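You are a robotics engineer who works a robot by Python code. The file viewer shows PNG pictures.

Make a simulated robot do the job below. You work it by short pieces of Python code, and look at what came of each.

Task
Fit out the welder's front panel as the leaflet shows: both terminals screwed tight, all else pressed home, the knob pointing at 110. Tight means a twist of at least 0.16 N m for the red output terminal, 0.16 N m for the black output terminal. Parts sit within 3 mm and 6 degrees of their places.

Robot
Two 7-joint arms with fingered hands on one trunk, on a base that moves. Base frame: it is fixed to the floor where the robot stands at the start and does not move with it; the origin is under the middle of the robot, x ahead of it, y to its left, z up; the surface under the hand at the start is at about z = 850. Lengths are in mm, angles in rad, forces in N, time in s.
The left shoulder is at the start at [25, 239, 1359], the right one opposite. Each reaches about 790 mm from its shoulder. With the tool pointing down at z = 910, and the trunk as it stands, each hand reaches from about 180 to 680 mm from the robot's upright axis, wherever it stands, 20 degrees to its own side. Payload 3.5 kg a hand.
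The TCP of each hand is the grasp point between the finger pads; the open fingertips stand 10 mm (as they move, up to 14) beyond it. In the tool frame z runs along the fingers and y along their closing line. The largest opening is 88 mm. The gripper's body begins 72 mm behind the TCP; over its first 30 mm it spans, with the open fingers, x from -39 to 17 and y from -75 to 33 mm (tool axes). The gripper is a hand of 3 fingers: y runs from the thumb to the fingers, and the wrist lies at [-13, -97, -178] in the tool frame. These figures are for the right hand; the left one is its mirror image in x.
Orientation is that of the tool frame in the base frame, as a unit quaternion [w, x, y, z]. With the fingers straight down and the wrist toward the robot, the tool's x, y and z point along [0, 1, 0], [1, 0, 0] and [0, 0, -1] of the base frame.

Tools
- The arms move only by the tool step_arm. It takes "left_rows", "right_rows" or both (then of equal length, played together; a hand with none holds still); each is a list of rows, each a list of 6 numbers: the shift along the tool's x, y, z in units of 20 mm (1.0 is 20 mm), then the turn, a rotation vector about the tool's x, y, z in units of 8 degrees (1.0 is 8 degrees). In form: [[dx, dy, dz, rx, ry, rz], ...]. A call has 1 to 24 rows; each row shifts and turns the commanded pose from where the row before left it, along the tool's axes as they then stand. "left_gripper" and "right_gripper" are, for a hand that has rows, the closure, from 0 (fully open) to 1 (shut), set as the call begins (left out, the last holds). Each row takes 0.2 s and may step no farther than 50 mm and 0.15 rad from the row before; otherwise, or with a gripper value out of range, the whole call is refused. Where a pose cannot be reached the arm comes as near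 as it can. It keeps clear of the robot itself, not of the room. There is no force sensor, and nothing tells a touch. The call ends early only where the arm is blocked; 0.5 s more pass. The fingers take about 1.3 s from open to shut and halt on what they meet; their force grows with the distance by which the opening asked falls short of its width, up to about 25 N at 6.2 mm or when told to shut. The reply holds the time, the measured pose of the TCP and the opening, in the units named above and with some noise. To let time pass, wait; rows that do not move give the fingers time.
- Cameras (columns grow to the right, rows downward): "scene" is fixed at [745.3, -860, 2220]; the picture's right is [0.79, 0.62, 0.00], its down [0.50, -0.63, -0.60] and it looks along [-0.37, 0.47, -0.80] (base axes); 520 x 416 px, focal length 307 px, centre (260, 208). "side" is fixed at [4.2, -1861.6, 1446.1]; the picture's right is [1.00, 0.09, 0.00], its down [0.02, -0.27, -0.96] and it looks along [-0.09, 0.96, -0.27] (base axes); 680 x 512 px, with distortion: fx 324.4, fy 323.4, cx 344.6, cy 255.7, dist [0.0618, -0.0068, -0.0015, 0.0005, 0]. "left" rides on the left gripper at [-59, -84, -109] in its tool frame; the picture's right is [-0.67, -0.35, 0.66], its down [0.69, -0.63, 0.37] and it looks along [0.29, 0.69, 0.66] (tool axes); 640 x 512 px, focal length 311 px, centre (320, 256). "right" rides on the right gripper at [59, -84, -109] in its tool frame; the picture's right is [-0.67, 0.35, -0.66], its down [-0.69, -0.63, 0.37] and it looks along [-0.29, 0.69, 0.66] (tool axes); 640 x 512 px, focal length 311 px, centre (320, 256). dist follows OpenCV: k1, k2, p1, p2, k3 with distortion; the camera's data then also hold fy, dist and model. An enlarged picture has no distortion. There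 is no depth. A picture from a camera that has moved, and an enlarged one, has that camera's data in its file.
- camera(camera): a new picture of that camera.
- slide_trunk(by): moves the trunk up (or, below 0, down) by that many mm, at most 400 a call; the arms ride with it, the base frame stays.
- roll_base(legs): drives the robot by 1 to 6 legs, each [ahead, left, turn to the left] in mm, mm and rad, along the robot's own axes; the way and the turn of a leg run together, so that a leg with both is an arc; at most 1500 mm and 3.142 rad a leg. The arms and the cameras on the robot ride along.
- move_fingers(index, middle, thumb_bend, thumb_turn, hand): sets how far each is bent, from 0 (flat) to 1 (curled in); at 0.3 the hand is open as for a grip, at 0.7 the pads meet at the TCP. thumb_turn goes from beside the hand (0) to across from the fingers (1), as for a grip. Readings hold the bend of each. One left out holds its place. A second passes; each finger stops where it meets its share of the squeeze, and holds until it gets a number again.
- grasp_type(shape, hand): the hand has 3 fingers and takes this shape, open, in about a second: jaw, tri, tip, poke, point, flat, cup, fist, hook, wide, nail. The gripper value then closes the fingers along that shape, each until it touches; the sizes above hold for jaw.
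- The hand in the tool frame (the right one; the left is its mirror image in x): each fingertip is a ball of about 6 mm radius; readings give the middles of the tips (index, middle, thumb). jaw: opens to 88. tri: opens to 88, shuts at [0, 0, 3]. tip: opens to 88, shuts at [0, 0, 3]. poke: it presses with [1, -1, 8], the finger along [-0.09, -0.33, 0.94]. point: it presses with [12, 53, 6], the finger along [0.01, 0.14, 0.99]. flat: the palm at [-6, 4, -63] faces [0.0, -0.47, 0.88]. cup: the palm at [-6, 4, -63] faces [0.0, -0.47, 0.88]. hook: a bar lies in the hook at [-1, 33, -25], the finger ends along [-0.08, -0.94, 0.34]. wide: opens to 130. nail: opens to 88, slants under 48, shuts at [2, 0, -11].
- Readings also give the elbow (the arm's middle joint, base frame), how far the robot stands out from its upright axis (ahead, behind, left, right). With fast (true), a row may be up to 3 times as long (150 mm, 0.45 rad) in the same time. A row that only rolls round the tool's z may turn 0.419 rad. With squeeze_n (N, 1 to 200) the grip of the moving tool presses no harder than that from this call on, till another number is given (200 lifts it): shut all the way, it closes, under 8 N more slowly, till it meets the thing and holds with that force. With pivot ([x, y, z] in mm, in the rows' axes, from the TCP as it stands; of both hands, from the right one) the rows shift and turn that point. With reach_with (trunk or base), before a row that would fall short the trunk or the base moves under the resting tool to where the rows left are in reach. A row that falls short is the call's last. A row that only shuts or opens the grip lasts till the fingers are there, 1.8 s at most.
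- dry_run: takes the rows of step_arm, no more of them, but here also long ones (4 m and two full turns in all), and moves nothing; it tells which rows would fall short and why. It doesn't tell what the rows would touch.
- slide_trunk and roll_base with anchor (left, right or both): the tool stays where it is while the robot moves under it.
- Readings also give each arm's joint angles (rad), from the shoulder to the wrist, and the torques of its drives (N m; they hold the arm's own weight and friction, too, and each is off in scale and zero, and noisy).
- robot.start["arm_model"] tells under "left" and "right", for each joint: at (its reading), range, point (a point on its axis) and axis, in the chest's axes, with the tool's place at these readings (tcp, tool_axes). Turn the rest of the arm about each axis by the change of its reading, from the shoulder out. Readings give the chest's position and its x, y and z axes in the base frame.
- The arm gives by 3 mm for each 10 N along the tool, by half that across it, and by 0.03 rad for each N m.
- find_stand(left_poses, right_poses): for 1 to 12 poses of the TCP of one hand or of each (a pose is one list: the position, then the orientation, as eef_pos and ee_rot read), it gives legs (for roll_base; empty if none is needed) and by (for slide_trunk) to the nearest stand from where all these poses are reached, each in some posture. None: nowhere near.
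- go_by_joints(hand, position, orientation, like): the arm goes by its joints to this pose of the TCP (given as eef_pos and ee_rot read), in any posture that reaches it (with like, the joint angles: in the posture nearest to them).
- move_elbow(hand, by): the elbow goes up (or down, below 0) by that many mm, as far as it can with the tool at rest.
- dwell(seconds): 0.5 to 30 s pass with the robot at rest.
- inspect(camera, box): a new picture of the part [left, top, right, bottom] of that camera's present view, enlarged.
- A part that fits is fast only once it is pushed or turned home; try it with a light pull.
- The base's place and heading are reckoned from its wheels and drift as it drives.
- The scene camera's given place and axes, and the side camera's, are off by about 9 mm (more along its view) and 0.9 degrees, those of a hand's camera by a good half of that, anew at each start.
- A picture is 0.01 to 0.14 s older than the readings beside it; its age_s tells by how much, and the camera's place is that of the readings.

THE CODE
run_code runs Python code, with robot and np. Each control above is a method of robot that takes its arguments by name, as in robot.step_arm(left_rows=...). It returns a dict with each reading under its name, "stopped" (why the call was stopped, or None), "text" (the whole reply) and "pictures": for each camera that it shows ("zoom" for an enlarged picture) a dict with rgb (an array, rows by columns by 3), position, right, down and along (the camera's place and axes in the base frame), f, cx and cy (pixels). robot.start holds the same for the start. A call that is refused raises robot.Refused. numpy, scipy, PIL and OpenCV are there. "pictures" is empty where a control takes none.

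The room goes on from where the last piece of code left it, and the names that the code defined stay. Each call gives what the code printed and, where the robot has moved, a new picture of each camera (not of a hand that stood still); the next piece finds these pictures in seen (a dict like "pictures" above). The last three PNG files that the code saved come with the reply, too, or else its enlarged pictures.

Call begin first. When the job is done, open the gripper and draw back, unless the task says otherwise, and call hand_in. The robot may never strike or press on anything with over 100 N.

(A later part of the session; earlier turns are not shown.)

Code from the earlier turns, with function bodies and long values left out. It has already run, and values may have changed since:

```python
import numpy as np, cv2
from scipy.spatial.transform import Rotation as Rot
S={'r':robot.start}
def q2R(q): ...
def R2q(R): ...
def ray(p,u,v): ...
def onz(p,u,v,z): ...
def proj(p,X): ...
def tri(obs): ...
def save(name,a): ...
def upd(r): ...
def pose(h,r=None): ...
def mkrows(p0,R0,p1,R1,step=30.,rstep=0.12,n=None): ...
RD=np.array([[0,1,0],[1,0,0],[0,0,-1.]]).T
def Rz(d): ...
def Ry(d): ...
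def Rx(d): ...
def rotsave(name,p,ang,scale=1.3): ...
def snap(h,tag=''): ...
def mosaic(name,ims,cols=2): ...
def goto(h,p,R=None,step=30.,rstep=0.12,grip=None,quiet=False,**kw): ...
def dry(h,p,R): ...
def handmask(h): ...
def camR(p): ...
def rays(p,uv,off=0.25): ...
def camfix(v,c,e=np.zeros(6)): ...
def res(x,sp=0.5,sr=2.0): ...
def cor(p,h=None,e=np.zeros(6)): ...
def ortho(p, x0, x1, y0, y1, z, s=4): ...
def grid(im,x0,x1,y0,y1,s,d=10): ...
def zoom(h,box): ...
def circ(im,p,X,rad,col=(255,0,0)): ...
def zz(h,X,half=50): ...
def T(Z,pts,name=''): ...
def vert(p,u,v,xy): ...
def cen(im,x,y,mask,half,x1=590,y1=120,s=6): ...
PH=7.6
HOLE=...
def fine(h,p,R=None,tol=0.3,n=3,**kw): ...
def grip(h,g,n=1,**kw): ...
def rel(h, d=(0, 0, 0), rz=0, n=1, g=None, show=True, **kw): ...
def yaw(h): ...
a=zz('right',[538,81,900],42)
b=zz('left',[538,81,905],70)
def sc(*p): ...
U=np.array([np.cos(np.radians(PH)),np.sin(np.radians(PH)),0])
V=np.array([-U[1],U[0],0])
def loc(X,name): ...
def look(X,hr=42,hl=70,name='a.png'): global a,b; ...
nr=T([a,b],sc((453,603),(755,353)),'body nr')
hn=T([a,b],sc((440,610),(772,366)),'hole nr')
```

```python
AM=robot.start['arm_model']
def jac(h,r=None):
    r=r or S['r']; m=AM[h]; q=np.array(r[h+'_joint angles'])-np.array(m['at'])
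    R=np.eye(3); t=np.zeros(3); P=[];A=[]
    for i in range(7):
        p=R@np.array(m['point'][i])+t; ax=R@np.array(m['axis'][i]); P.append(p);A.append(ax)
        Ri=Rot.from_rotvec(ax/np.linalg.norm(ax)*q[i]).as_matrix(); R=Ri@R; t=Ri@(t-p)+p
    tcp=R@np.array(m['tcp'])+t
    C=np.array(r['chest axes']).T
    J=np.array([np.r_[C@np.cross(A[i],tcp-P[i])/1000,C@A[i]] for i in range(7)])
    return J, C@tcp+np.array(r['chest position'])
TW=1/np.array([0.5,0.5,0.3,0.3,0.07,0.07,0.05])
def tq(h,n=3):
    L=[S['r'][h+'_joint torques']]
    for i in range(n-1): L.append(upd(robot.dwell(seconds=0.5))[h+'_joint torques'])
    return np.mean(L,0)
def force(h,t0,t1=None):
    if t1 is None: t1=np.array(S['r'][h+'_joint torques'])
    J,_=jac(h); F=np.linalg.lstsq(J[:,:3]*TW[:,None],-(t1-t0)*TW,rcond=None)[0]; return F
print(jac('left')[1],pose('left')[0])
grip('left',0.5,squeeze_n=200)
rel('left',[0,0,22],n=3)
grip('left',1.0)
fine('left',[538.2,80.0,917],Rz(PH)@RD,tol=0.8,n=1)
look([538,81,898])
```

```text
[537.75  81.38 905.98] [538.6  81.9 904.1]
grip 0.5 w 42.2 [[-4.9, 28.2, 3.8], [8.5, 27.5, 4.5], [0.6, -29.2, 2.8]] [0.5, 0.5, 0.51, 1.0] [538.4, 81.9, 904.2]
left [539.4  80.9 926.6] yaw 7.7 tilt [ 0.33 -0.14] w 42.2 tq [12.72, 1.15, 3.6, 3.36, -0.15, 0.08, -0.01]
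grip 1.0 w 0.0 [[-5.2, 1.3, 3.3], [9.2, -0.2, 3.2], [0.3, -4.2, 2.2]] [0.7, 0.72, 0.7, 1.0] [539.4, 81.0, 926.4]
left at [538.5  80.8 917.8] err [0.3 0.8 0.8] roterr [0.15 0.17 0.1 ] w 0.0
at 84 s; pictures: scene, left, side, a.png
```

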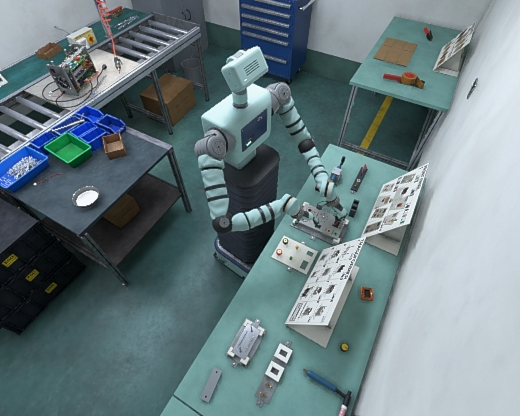

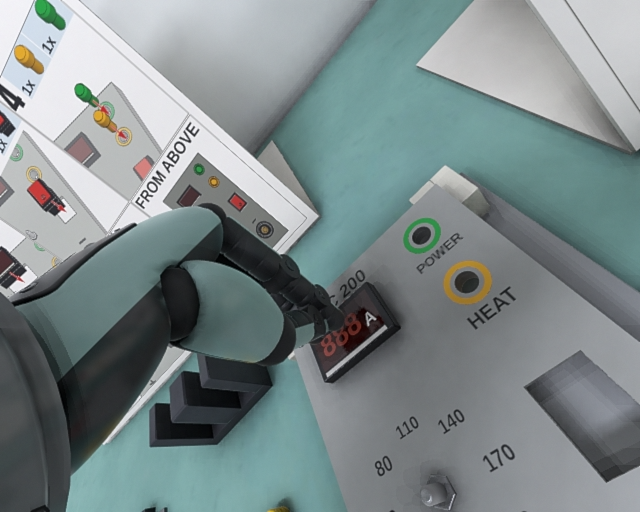

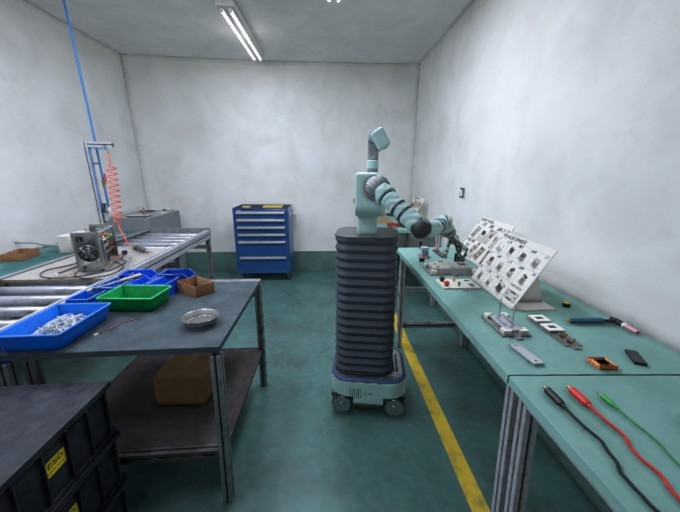

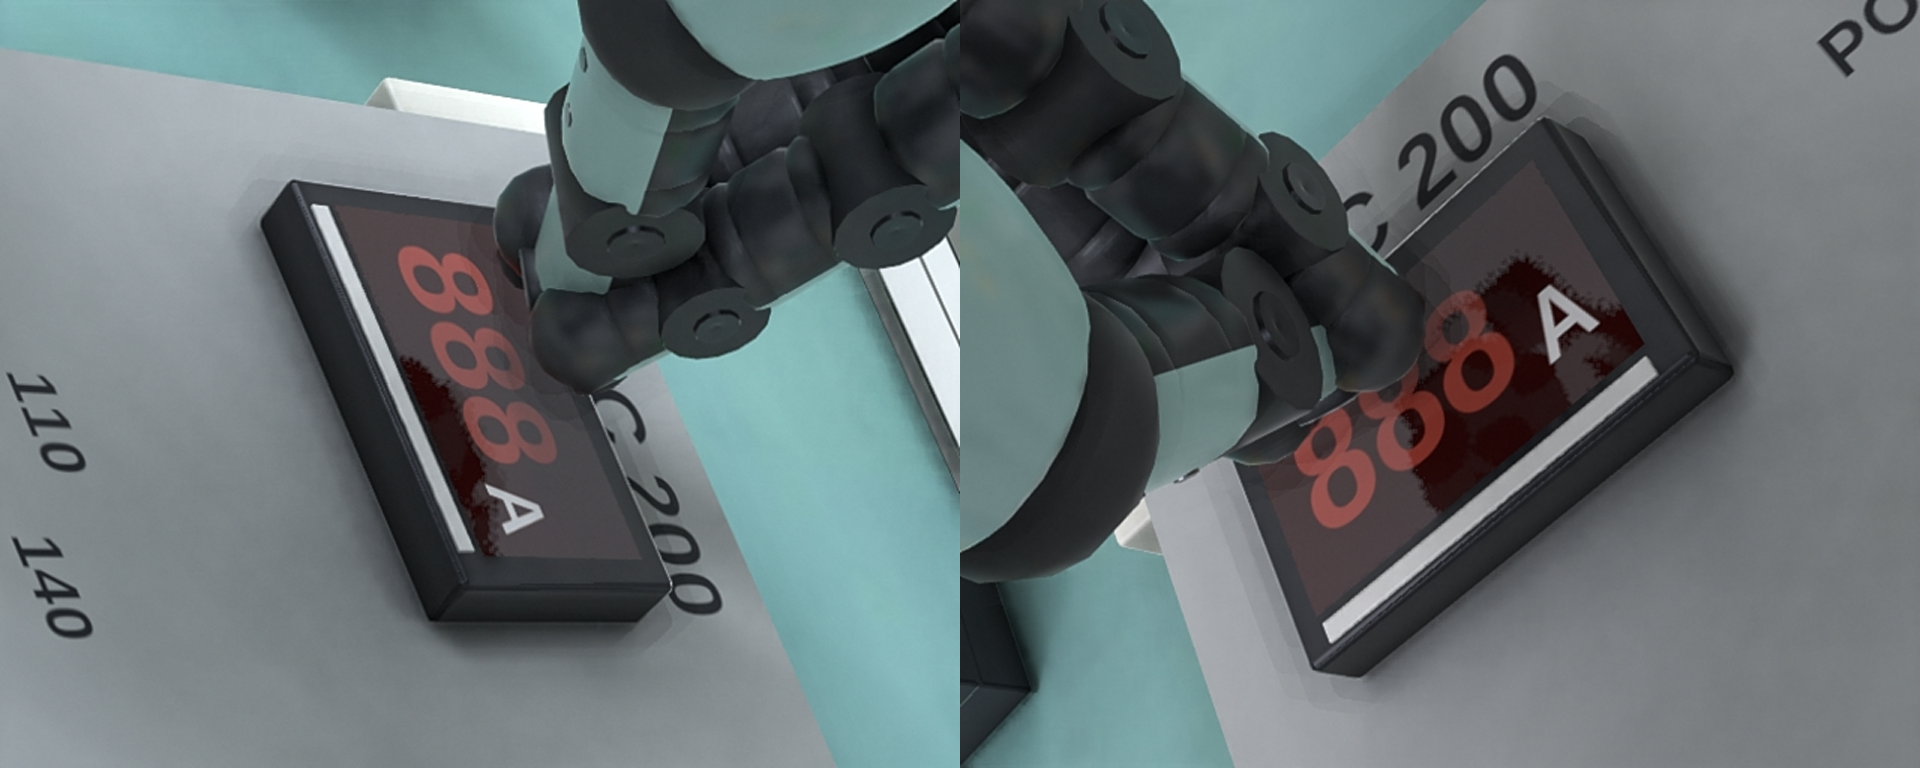

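```python
print(loc(T([a,b],sc((464,581),(732,354))),'disp'),loc(T([a,b],sc((432,621),(774,372))),'disp'))
def press(h,dz,nmax,Fmax,t0=None):
    if t0 is None: t0=tq(h,4)
    z0=pose(h)[0][2]
    for i in range(nmax):
        r=rel(h,[0,0,-dz],show=False); F=force(h,t0); p,R=pose(h)
        print('cmd %.1f'%(z0-dz*(i+1)),'pos',p,'F',F,'tips',np.array(r[h+'_fingertips'])[:,1:].ravel())
        if r.get('stopped') or F[2]>Fmax: break
    return t0
t0=press('left',2,8,16)
look([538,81,898])
```

```text
[528.1   56.55 896.18] [0.11 0.11]
 [527.99  56.1  889.23] [0.33 0.33]
[-13.22 -22.75   5.18] [-13.4  -23.18  -1.77]
cmd 916.0 pos [538.4  80.2 916.9] F [-0.74  0.13  1.19] tips [-1.5  1.9 -0.5  1.8  1.5  0. ]
cmd 914.0 pos [538.9  80.  913.9] F [-0.17  0.22  0.46] tips [-1.5  1.9 -0.5  1.8  1.5  0. ]
cmd 912.0 pos [537.8  80.3 912. ] F [-0.41 -0.01  0.81] tips [-1.5  1.9 -0.5  1.8  1.5  0. ]
cmd 910.0 pos [539.1  79.5 909.3] F [-0.36  0.22  0.53] tips [-1.5  1.9 -0.5  1.8  1.5  0. ]
cmd 908.0 pos [539.7  79.3 908.3] F [ 0.81 -0.07 -1.19] tips [-1.5  1.9 -0.5  1.8  1.5  0. ]
cmd 906.0 pos [538.6  79.6 907.2] F [1.03 0.02 0.04] tips [-1.5  1.9 -0.5  1.8  1.5  0. ]
cmd 904.0 pos [538.6  79.7 907.1] F [ 3.45 -0.69  2.47] tips [-1.5  1.9 -0.5  1.8  1.5  0. ]
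cmd 902.0 pos [538.6  79.7 907. ] F [ 4.08 -1.05  6.28] tips [-1.5  1.9 -0.5  1.8  1.5  0. ]
at 90 s; pictures: scene, left, side, a.png
```

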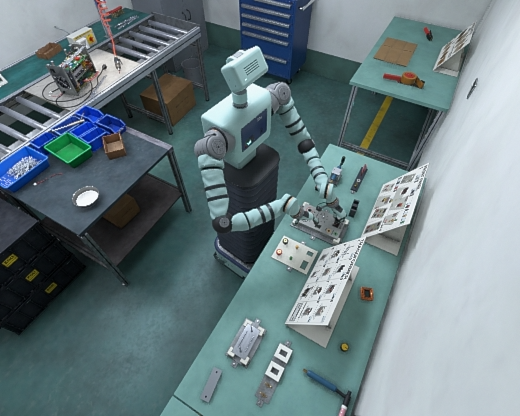

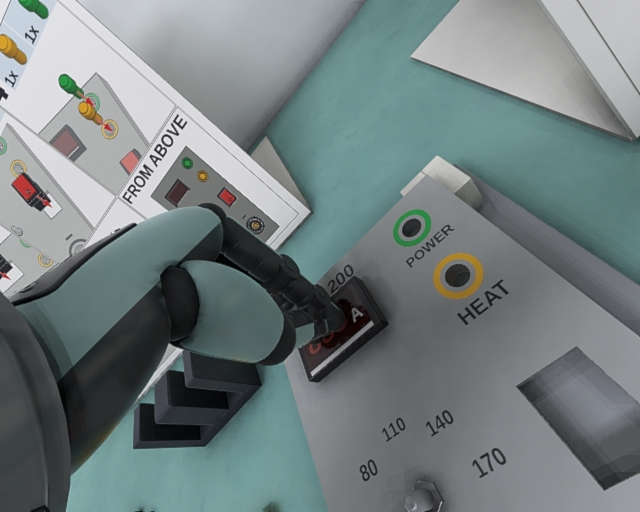

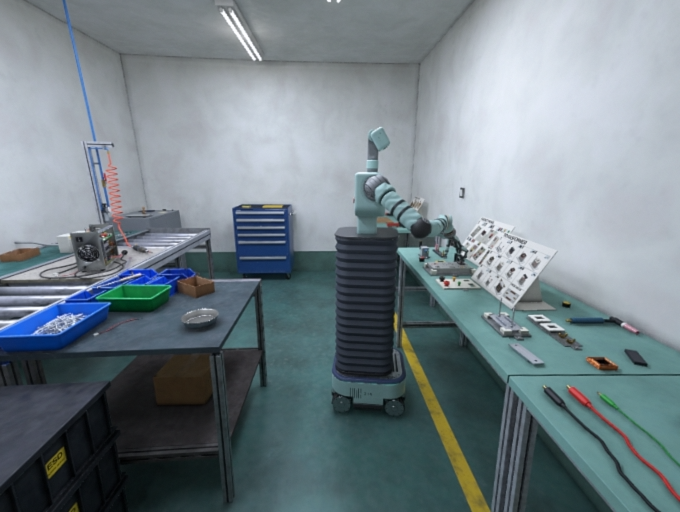

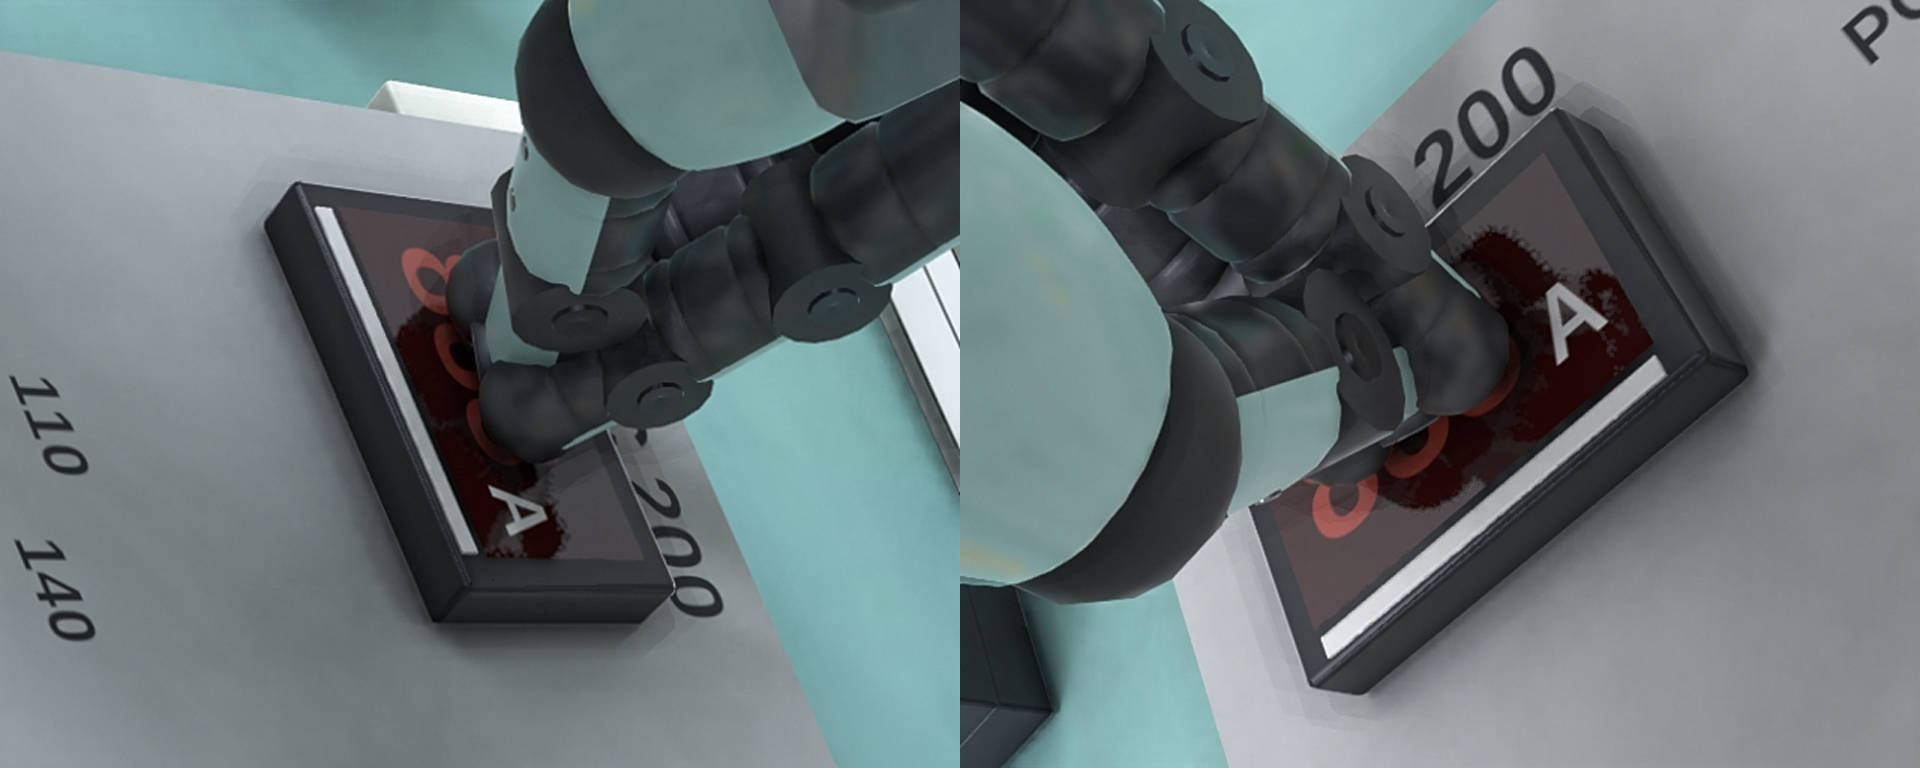

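```python
a0=a
press('left',1.5,4,24,t0)
print(S['r']['left_joint torques'],t0)
look([538,81,898])
```

```text
cmd 905.5 pos [538.7  79.7 906.9] F [ 3.45  0.18 10.4 ] tips [-1.5  1.9 -0.5  1.8  1.5  0. ]
cmd 904.0 pos [538.9  79.7 906.8] F [ 1.01  1.58 13.39] tips [-1.5  1.9 -0.5  1.8  1.5  0. ]
cmd 902.5 pos [538.9  79.7 906.8] F [ 2.9   1.53 14.05] tips [-1.5  1.9 -0.5  1.8  1.5  0. ]
cmd 901.0 pos [539.1  79.7 906.7] F [-0.25  2.54 19.25] tips [-1.5  1.9 -0.5  1.8  1.5  0. ]
[2.14, -0.76, -1.42, -0.83, 1.22, -0.01, -0.04] [12.56  0.32  2.96  3.67 -0.18  0.1   0.  ]
at 91 s; pictures: scene, side, a.png
```

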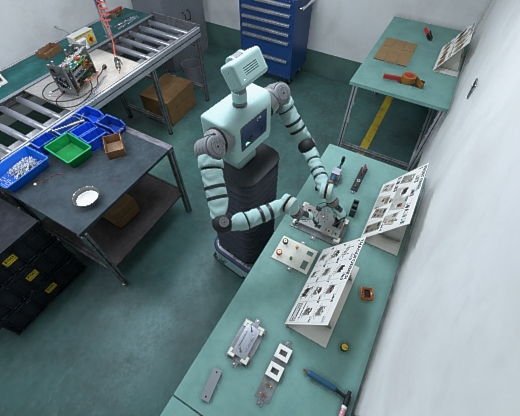

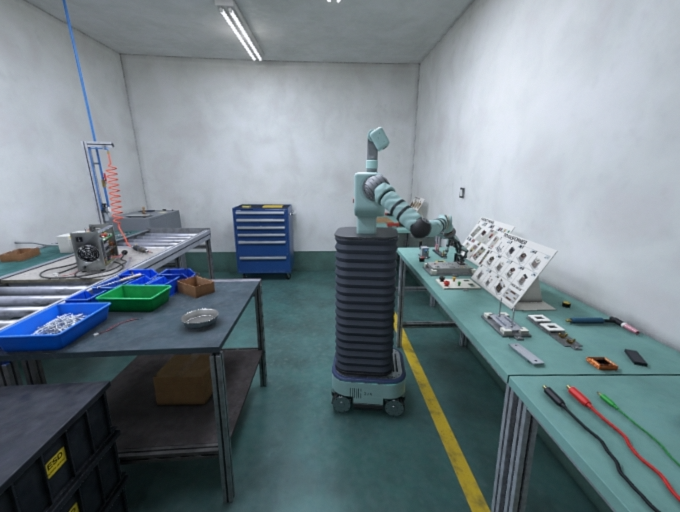

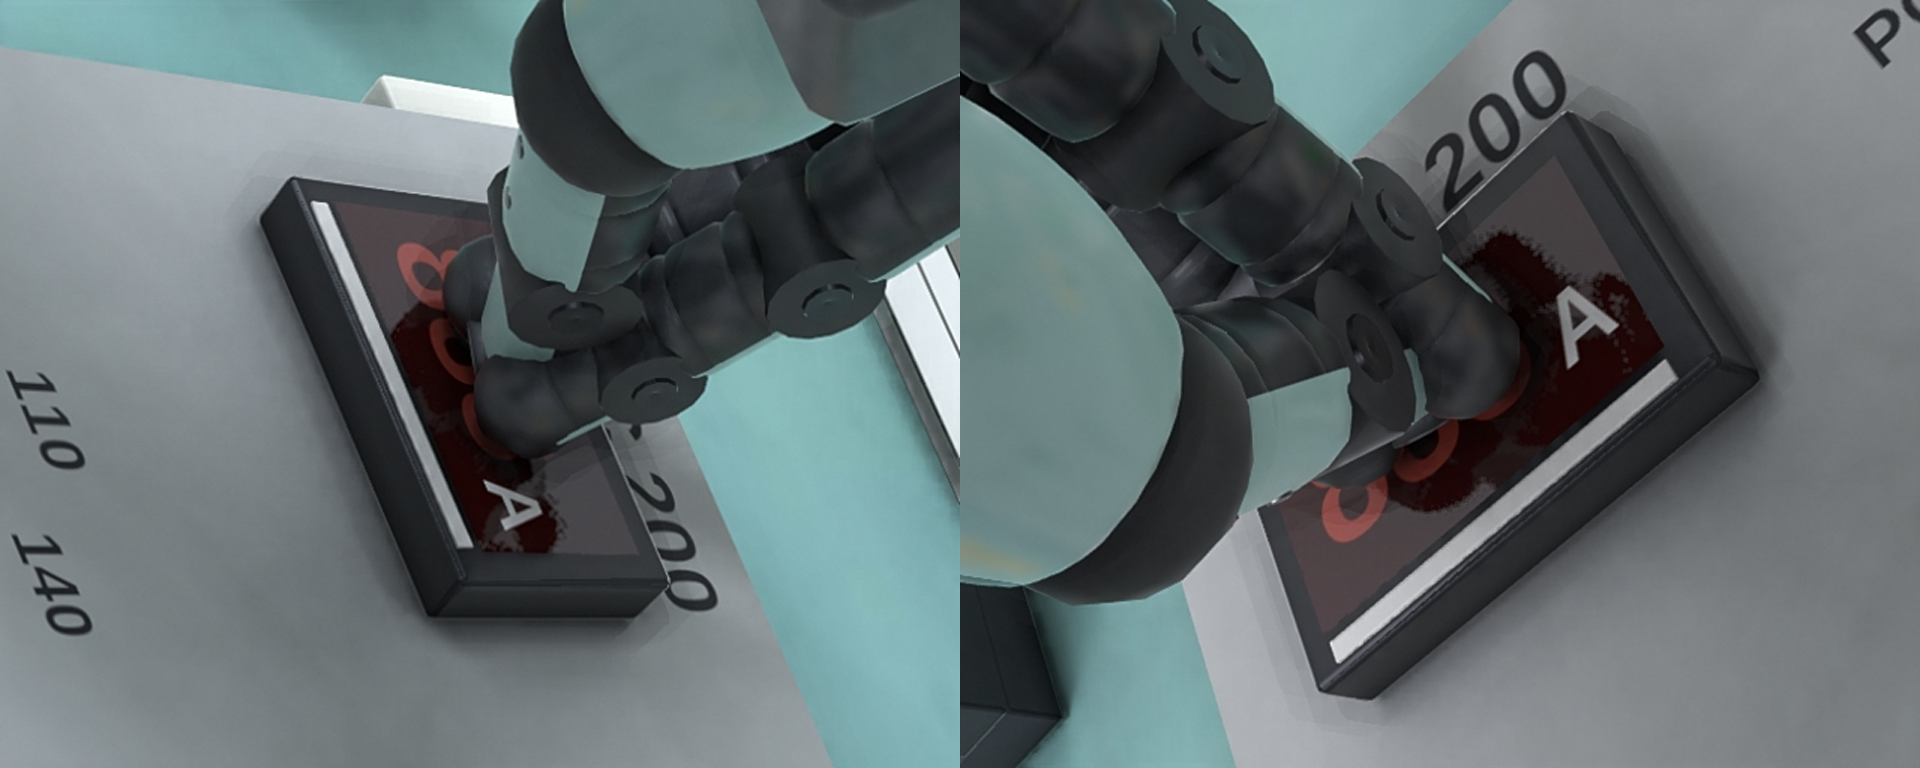

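```python
press('left',2,3,27,t0)
rel('left',[0,0,30],n=3)
grip('left',0.5)
fine('left',[538.0,81,912],Rz(PH)@RD,tol=0.8,n=1)
goto('left',[538.0,81,901],Rz(PH)@RD,step=5)
grip('left',1.0,n=1,squeeze_n=4); upd(robot.dwell(seconds=0.5))
t0=tq('left',3)
a1=zz('right',[538,81,898],42)
for i in range(3):
    rel('left',[0,0,2]); print(force('left',t0))
a2=zz('right',[538,81,898],42)
mosaic('a.png',[cv2.resize(x['rgb'],None,fx=1.5,fy=1.5,interpolation=cv2.INTER_CUBIC) for x in (a1,a2)])
```

```text
cmd 904.7 pos [539.   79.7 906.7] F [ 1.81  2.56 21.25] tips [-1.5  1.9 -0.5  1.8  1.5  0. ]
cmd 902.7 pos [540.1  79.7 905.1] F [ 2.74  2.47 24.89] tips [-1.5  1.9 -0.5  1.8  1.5  0. ]
cmd 900.7 pos [540.1  79.7 905.1] F [ 2.62  3.23 28.18] tips [-1.5  1.9 -0.5  1.8  1.5  0. ]
left [537.4  81.2 920.4] yaw 7.7 tilt [-0.1   0.24] w 0.0 tq [13.0, 0.05, 3.02, 3.68, -0.15, 0.24, 0.01]
grip 0.5 w 42.7 [[-5.2, 28.6, 4.3], [10.1, 27.7, 3.4], [-0.7, -29.0, 3.0]] [0.5, 0.5, 0.51, 1.0] [537.9, 81.0, 920.0]
left at [538.   81.5 911.6] err [ 0.   0.5 -0.4] roterr [-0.06 -0.25  0.1 ] w 42.8
left at [537.6  79.7 900.4] err [-0.4 -1.3 -0.6] roterr [ 0.04  0.57 -0.22] w 42.8
grip 1.0 w 25.7 [[-4.4, 20.4, 3.6], [10.0, 20.9, 4.2], [0.2, -19.4, 3.3]] [0.56, 0.56, 0.59, 1.0] [538.0, 79.8, 900.6]
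left [537.6  81.1 900.7] yaw 7.38 tilt [-0.57  0.04] w 25.8 tq [12.06, 0.16, 2.91, 4.08, 0.03, 0.11, -0.02]
[ 0.44 -0.26 -2.99]
left [537.9  80.9 905.1] yaw 7.38 tilt [-0.57  0.04] w 25.7 tq [12.65, 0.54, 3.41, 4.13, -0.07, 0.26, -0.02]
[-1.19  0.01 -2.71]
left [538.2  79.7 906.9] yaw 7.38 tilt [-0.57  0.04] w 25.7 tq [13.09, -0.23, 3.05, 3.87, -0.08, 0.22, 0.01]
[-1.09  0.05 -2.63]
at 102 s; pictures: scene, left, side, a.png
```

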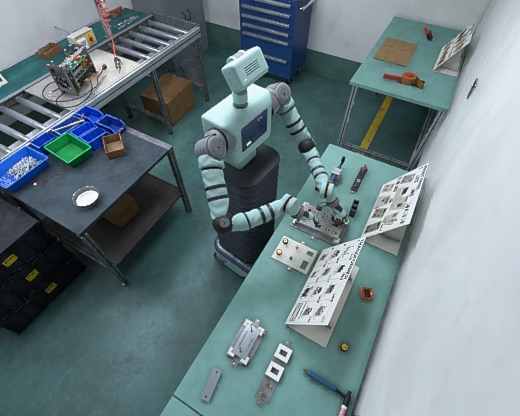

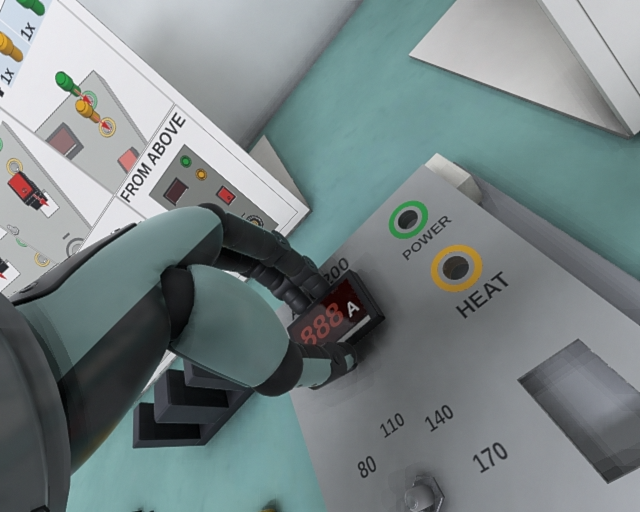

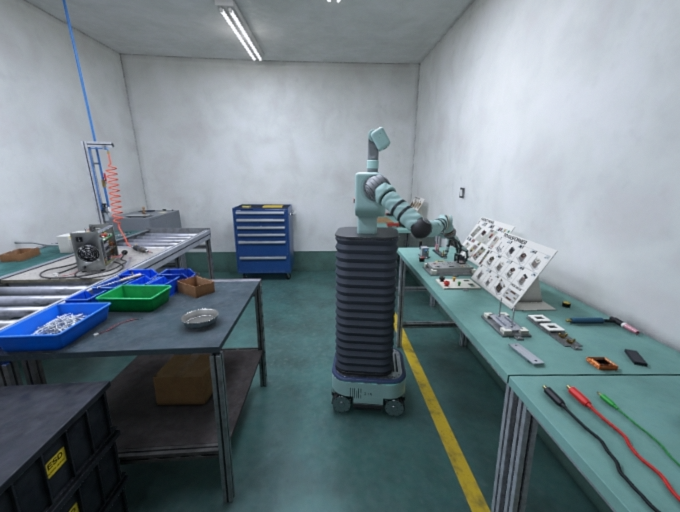

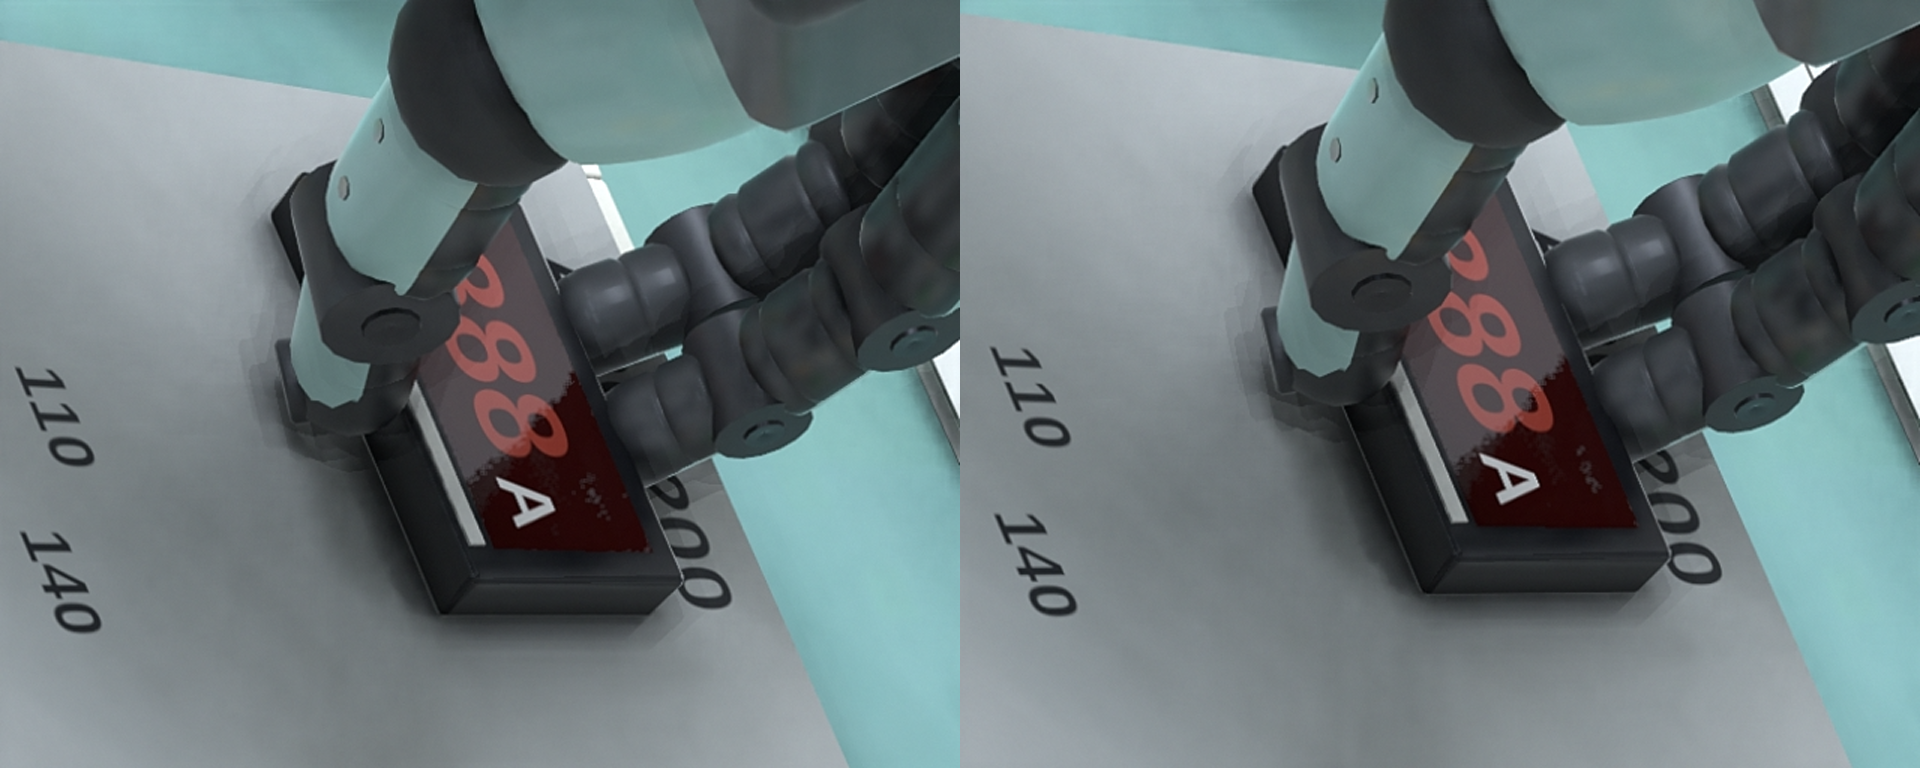

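```python
for i in range(3): rel('left',[0,0,-2.2],n=2)
grip('left',0.5,squeeze_n=200)
rel('left',[0,0,60],n=4)
goto('left',[440,170,1000],Rz(PH)@RD)
pr=cor(snap('right')); pl=cor(snap('left'))
def panel_fix(ps):
    out={}
    for n,mk,hf in [('red',lambda a:a[...,0]-a[...,1]>45,23),('blk',lambda a:a.mean(-1)<95,23),('yel',lambda a:a[...,0]-a[...,2]>45,14),('grn',lambda a:a[...,1]-a[...,0]>40,14)]:
        L=[]
        for p in ps:
            im=ortho(p,350,590,-20,120,891,6).astype(float)
            c=cen(im,int(HOLE[n][0]),int(HOLE[n][1]),mk,hf)
            if c is not None: L.append(c); print(n,p['hand'],c[:2]-HOLE[n],c[2:])
panel_fix([pr,pl])
```

```text
left [538.4  81.  905.1] yaw 7.38 tilt [-0.57  0.04] w 25.7 tq [12.55, -0.53, 3.06, 4.07, 0.07, 0.24, 0.0]
left [537.1  80.1 903.1] yaw 7.38 tilt [-0.57  0.04] w 25.6 tq [11.84, -2.02, 1.95, 3.74, 0.21, 0.46, 0.02]
left [537.5  80.6 900.9] yaw 7.38 tilt [-0.57  0.04] w 25.6 tq [11.85, -0.75, 2.56, 3.81, 0.16, 0.23, 0.03]
grip 0.5 w 45.6 [[-4.6, 29.2, 4.1], [9.7, 30.3, 3.2], [-0.2, -29.3, 3.2]] [0.49, 0.48, 0.51, 1.0] [537.1, 80.3, 900.7]
left [537.3  80.6 960.6] yaw 7.38 tilt [-0.57  0.04] w 44.4 tq [12.34, 0.43, 4.26, 3.41, -0.15, 0.0, 0.03]
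left at [439.7 169.8 999.8] err [-0.3 -0.2 -0.2] roterr [ 0.02 -0.32  0.27] w 44.4
red right [ 0.24 -0.65] [38.23 38.6 ]
red left [2.1  3.77] [29.74 35.81]
blk right [ 0.24 -0.85] [37.37 37.45]
Traceback (most recent call last):
  File "code27", line 15, in <module>
    panel_fix([pr,pl])
    ~~~~~~~~~^^^^^^^^^
  File "code27", line 13, in panel_fix
    c=cen(im,int(HOLE[n][0]),int(HOLE[n][1]),mk,hf)
  File "code14", line 21, in cen
    (u,v),(a,b),_=cv2.fitEllipse(cv2.convexHull(c)); return np.array([x1-(v0+v+.5)/s,y1-(u0+u+.5)/s,a/s,b/s])
                  ~~~~~~~~~~~~~~^^^^^^^^^^^^^^^^^^^
cv2.error: OpenCV(4.12.0) /io/opencv/modules/imgproc/src/shapedescr.cpp:361: error: (-201:Incorrect size of input array) There should be at least 5 points to fit the ellipse in function 'fitEllipseNoDirect'
at 108 s; pictures: scene, left, side
```

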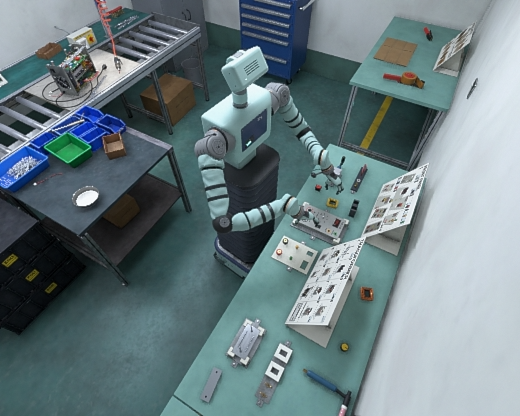

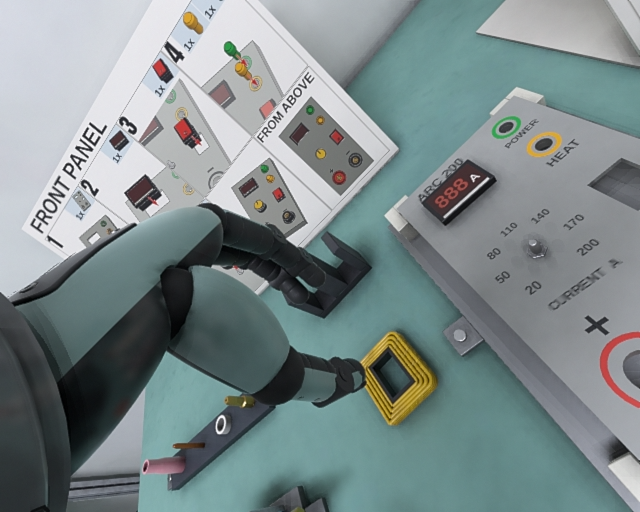

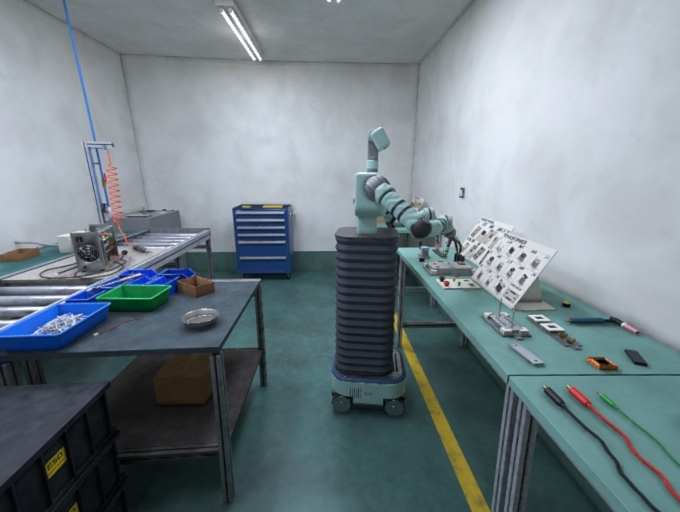

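```python
def panel_fix(ps):
    for n,mk,hf in [('red',lambda a:a[...,0]-a[...,1]>45,23),('blk',lambda a:a.mean(-1)<95,23),('yel',lambda a:a[...,0]-a[...,2]>45,14),('grn',lambda a:a[...,1]-a[...,0]>40,14)]:
        for p in ps:
            im=ortho(p,350,590,-20,120,891,6).astype(float)
            try: c=cen(im,int(HOLE[n][0]),int(HOLE[n][1]),mk,hf)
            except Exception: c=None
            if c is not None: print(n,p['hand'],c[:2]-HOLE[n],c[2:])
panel_fix([pr,pl])
a=zz('right',[560,60,891],75); b=zz('left',[560,60,891],80)
mosaic('a.png',[a,b])
```

```text
red right [ 0.24 -0.65] [38.23 38.6 ]
red left [2.1  3.77] [29.74 35.81]
blk right [ 0.24 -0.85] [37.37 37.45]
yel right [ 0.78 -0.81] [21.64 22.23]
yel left [0.13 0.58] [21.39 21.92]
grn right [ 1.01 -0.79] [21.93 22.82]
grn left [0.28 0.63] [21.24 21.65]
at 108 s; pictures: a.png
```

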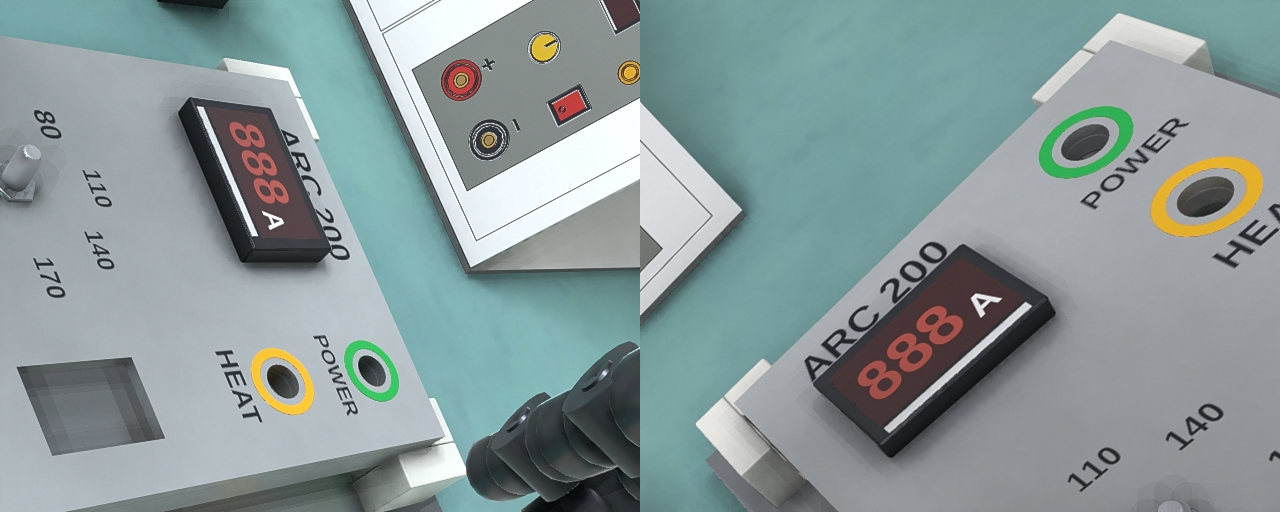

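```python
SW=np.array([331.4,250.1,877.])
grip('left',0.42)
goto('left',SW-1*V+[0,0,90],Rz(PH)@RD)
goto('left',SW-1*V+[0,0,25],Rz(PH)@RD,step=20)
fine('left',SW-1*V+[0,0,-0.5],Rz(PH)@RD,step=7,tol=1.0,n=2)
b=zz('left',SW,70); save('a.png',b['rgb'])
print(S['r']['left_fingertips'])
```

```text
grip 0.42 w 50.9 [[-4.8, 31.7, 3.7], [9.5, 31.2, 4.1], [0.5, -32.2, 2.7]] [0.47, 0.47, 0.47, 1.0] [439.3, 169.9, 999.8]
left at [331.6 250.4 968. ] err [0.07 1.29 1.  ] roterr [-0.02  0.32 -0.38] w 51.2
left at [332.1 247.8 900.1] err [ 0.57 -1.31 -1.9 ] roterr [-0.05 -0.41  0.1 ] w 51.2
left at [332.3 248.2 876.4] err [ 0.77 -0.91 -0.1 ] roterr [-0.16 -0.01 -0.22] w 51.2
[[-4.8, 31.7, 3.7], [9.5, 31.2, 4.1], [0.5, -32.2, 2.7]]
at 114 s; pictures: scene, left, side, a.png
```

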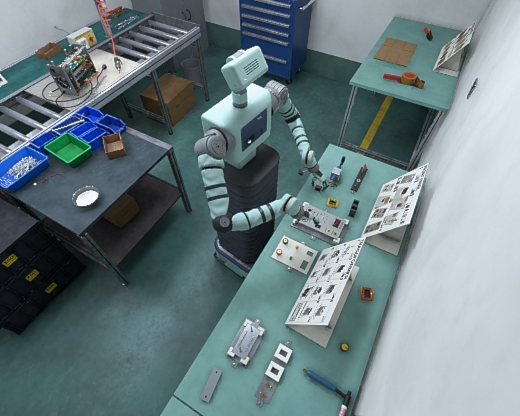

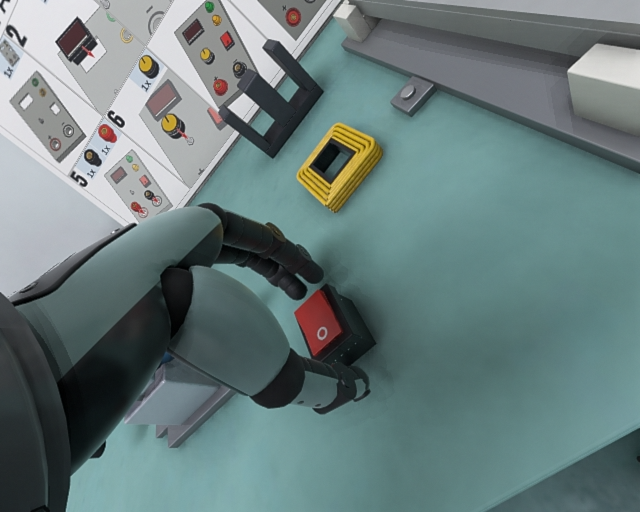

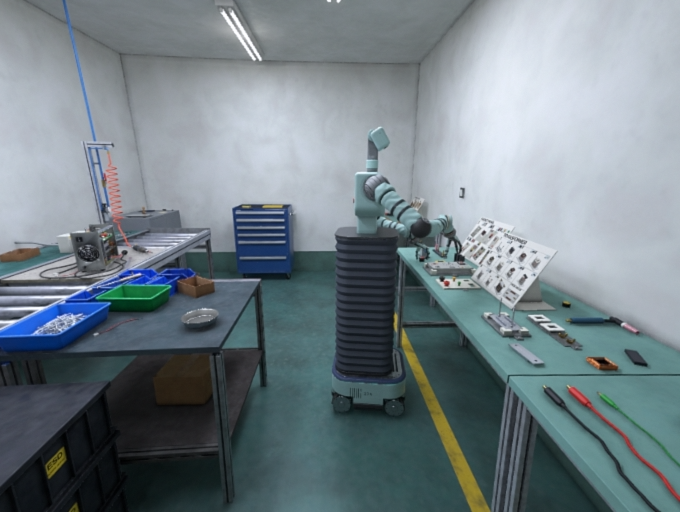

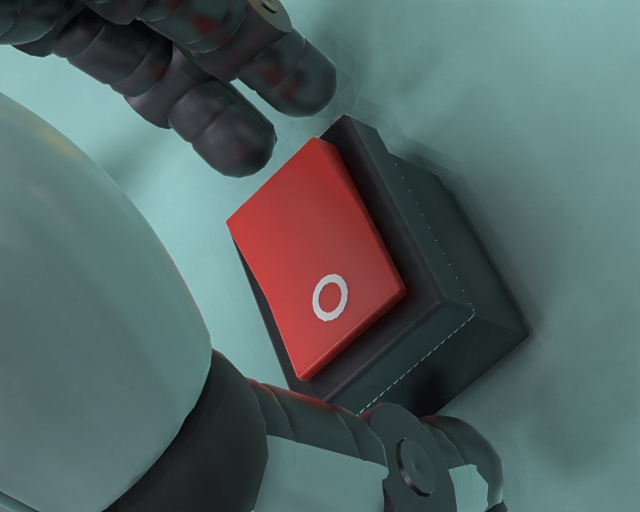

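```python
grip('left',1.0,squeeze_n=6)
grip('left',1.0,n=3,squeeze_n=12)
b1=zz('left',SW,70)
offS=SW-pose('left')[0]; print('offset',offS)
rel('left',(0,0,24),n=3)
b2=zz('left',SW+[0,0,24],70)
mosaic('b.png',[b1,b2])
goto('right',[440,-170,1000],Rz(60)@RD)
goto('right',[470,-250,965],Rz(80)@RD)
rel('left',(0,0,70),n=3)
tgt=np.r_[HOLE['sw'],0]-offS*[1,1,0]
goto('left',tgt+[0,0,965],Rz(PH)@RD,step=25)
fine('left',tgt+[0,0,921],Rz(PH)@RD,step=10,tol=0.8,n=1)
look([469,9,903],hr=35)
```

```text
grip 1.0 w 28.7 [[-4.8, 18.8, 3.9], [9.6, 19.5, 4.3], [-0.1, -22.9, 2.6]] [0.58, 0.58, 0.55, 1.0] [332.4, 248.1, 876.3]
grip 1.0 w 27.4 [[-5.2, 18.1, 3.0], [9.0, 18.1, 2.7], [-0.3, -22.5, 3.1]] [0.59, 0.59, 0.55, 1.0] [332.4, 248.1, 876.4]
offset [-1.   2.   0.6]
left [331.8 247.8 899.8] yaw 7.38 tilt [ 0.01 -0.16] w 27.4 tq [4.7, 4.33, 3.27, 3.46, -0.21, 0.18, 0.06]
right at [ 438.9 -170.6  999.9] err [-1.1 -0.6 -0.1] roterr [ 0.33 -0.09  0.09] w 87.8
right at [ 469.6 -249.   964.5] err [-0.4  1.  -0.5] roterr [ 0.12  0.1  -0.1 ] w 87.8
left [332.5 246.4 969.6] yaw 7.38 tilt [ 0.01 -0.16] w 27.4 tq [4.72, 4.98, 3.63, 3.38, -0.2, 0.09, -0.06]
left at [471.8   7.4 964.5] err [ 1.6  0.2 -0.5] roterr [ 0.42 -0.22 -0.06] w 27.4
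left at [471.7   6.3 920.4] err [ 1.5 -0.9 -0.6] roterr [-0.01  0.16 -0.06] w 27.8
at 127 s; pictures: scene, right, left, side, b.png, a.png
```

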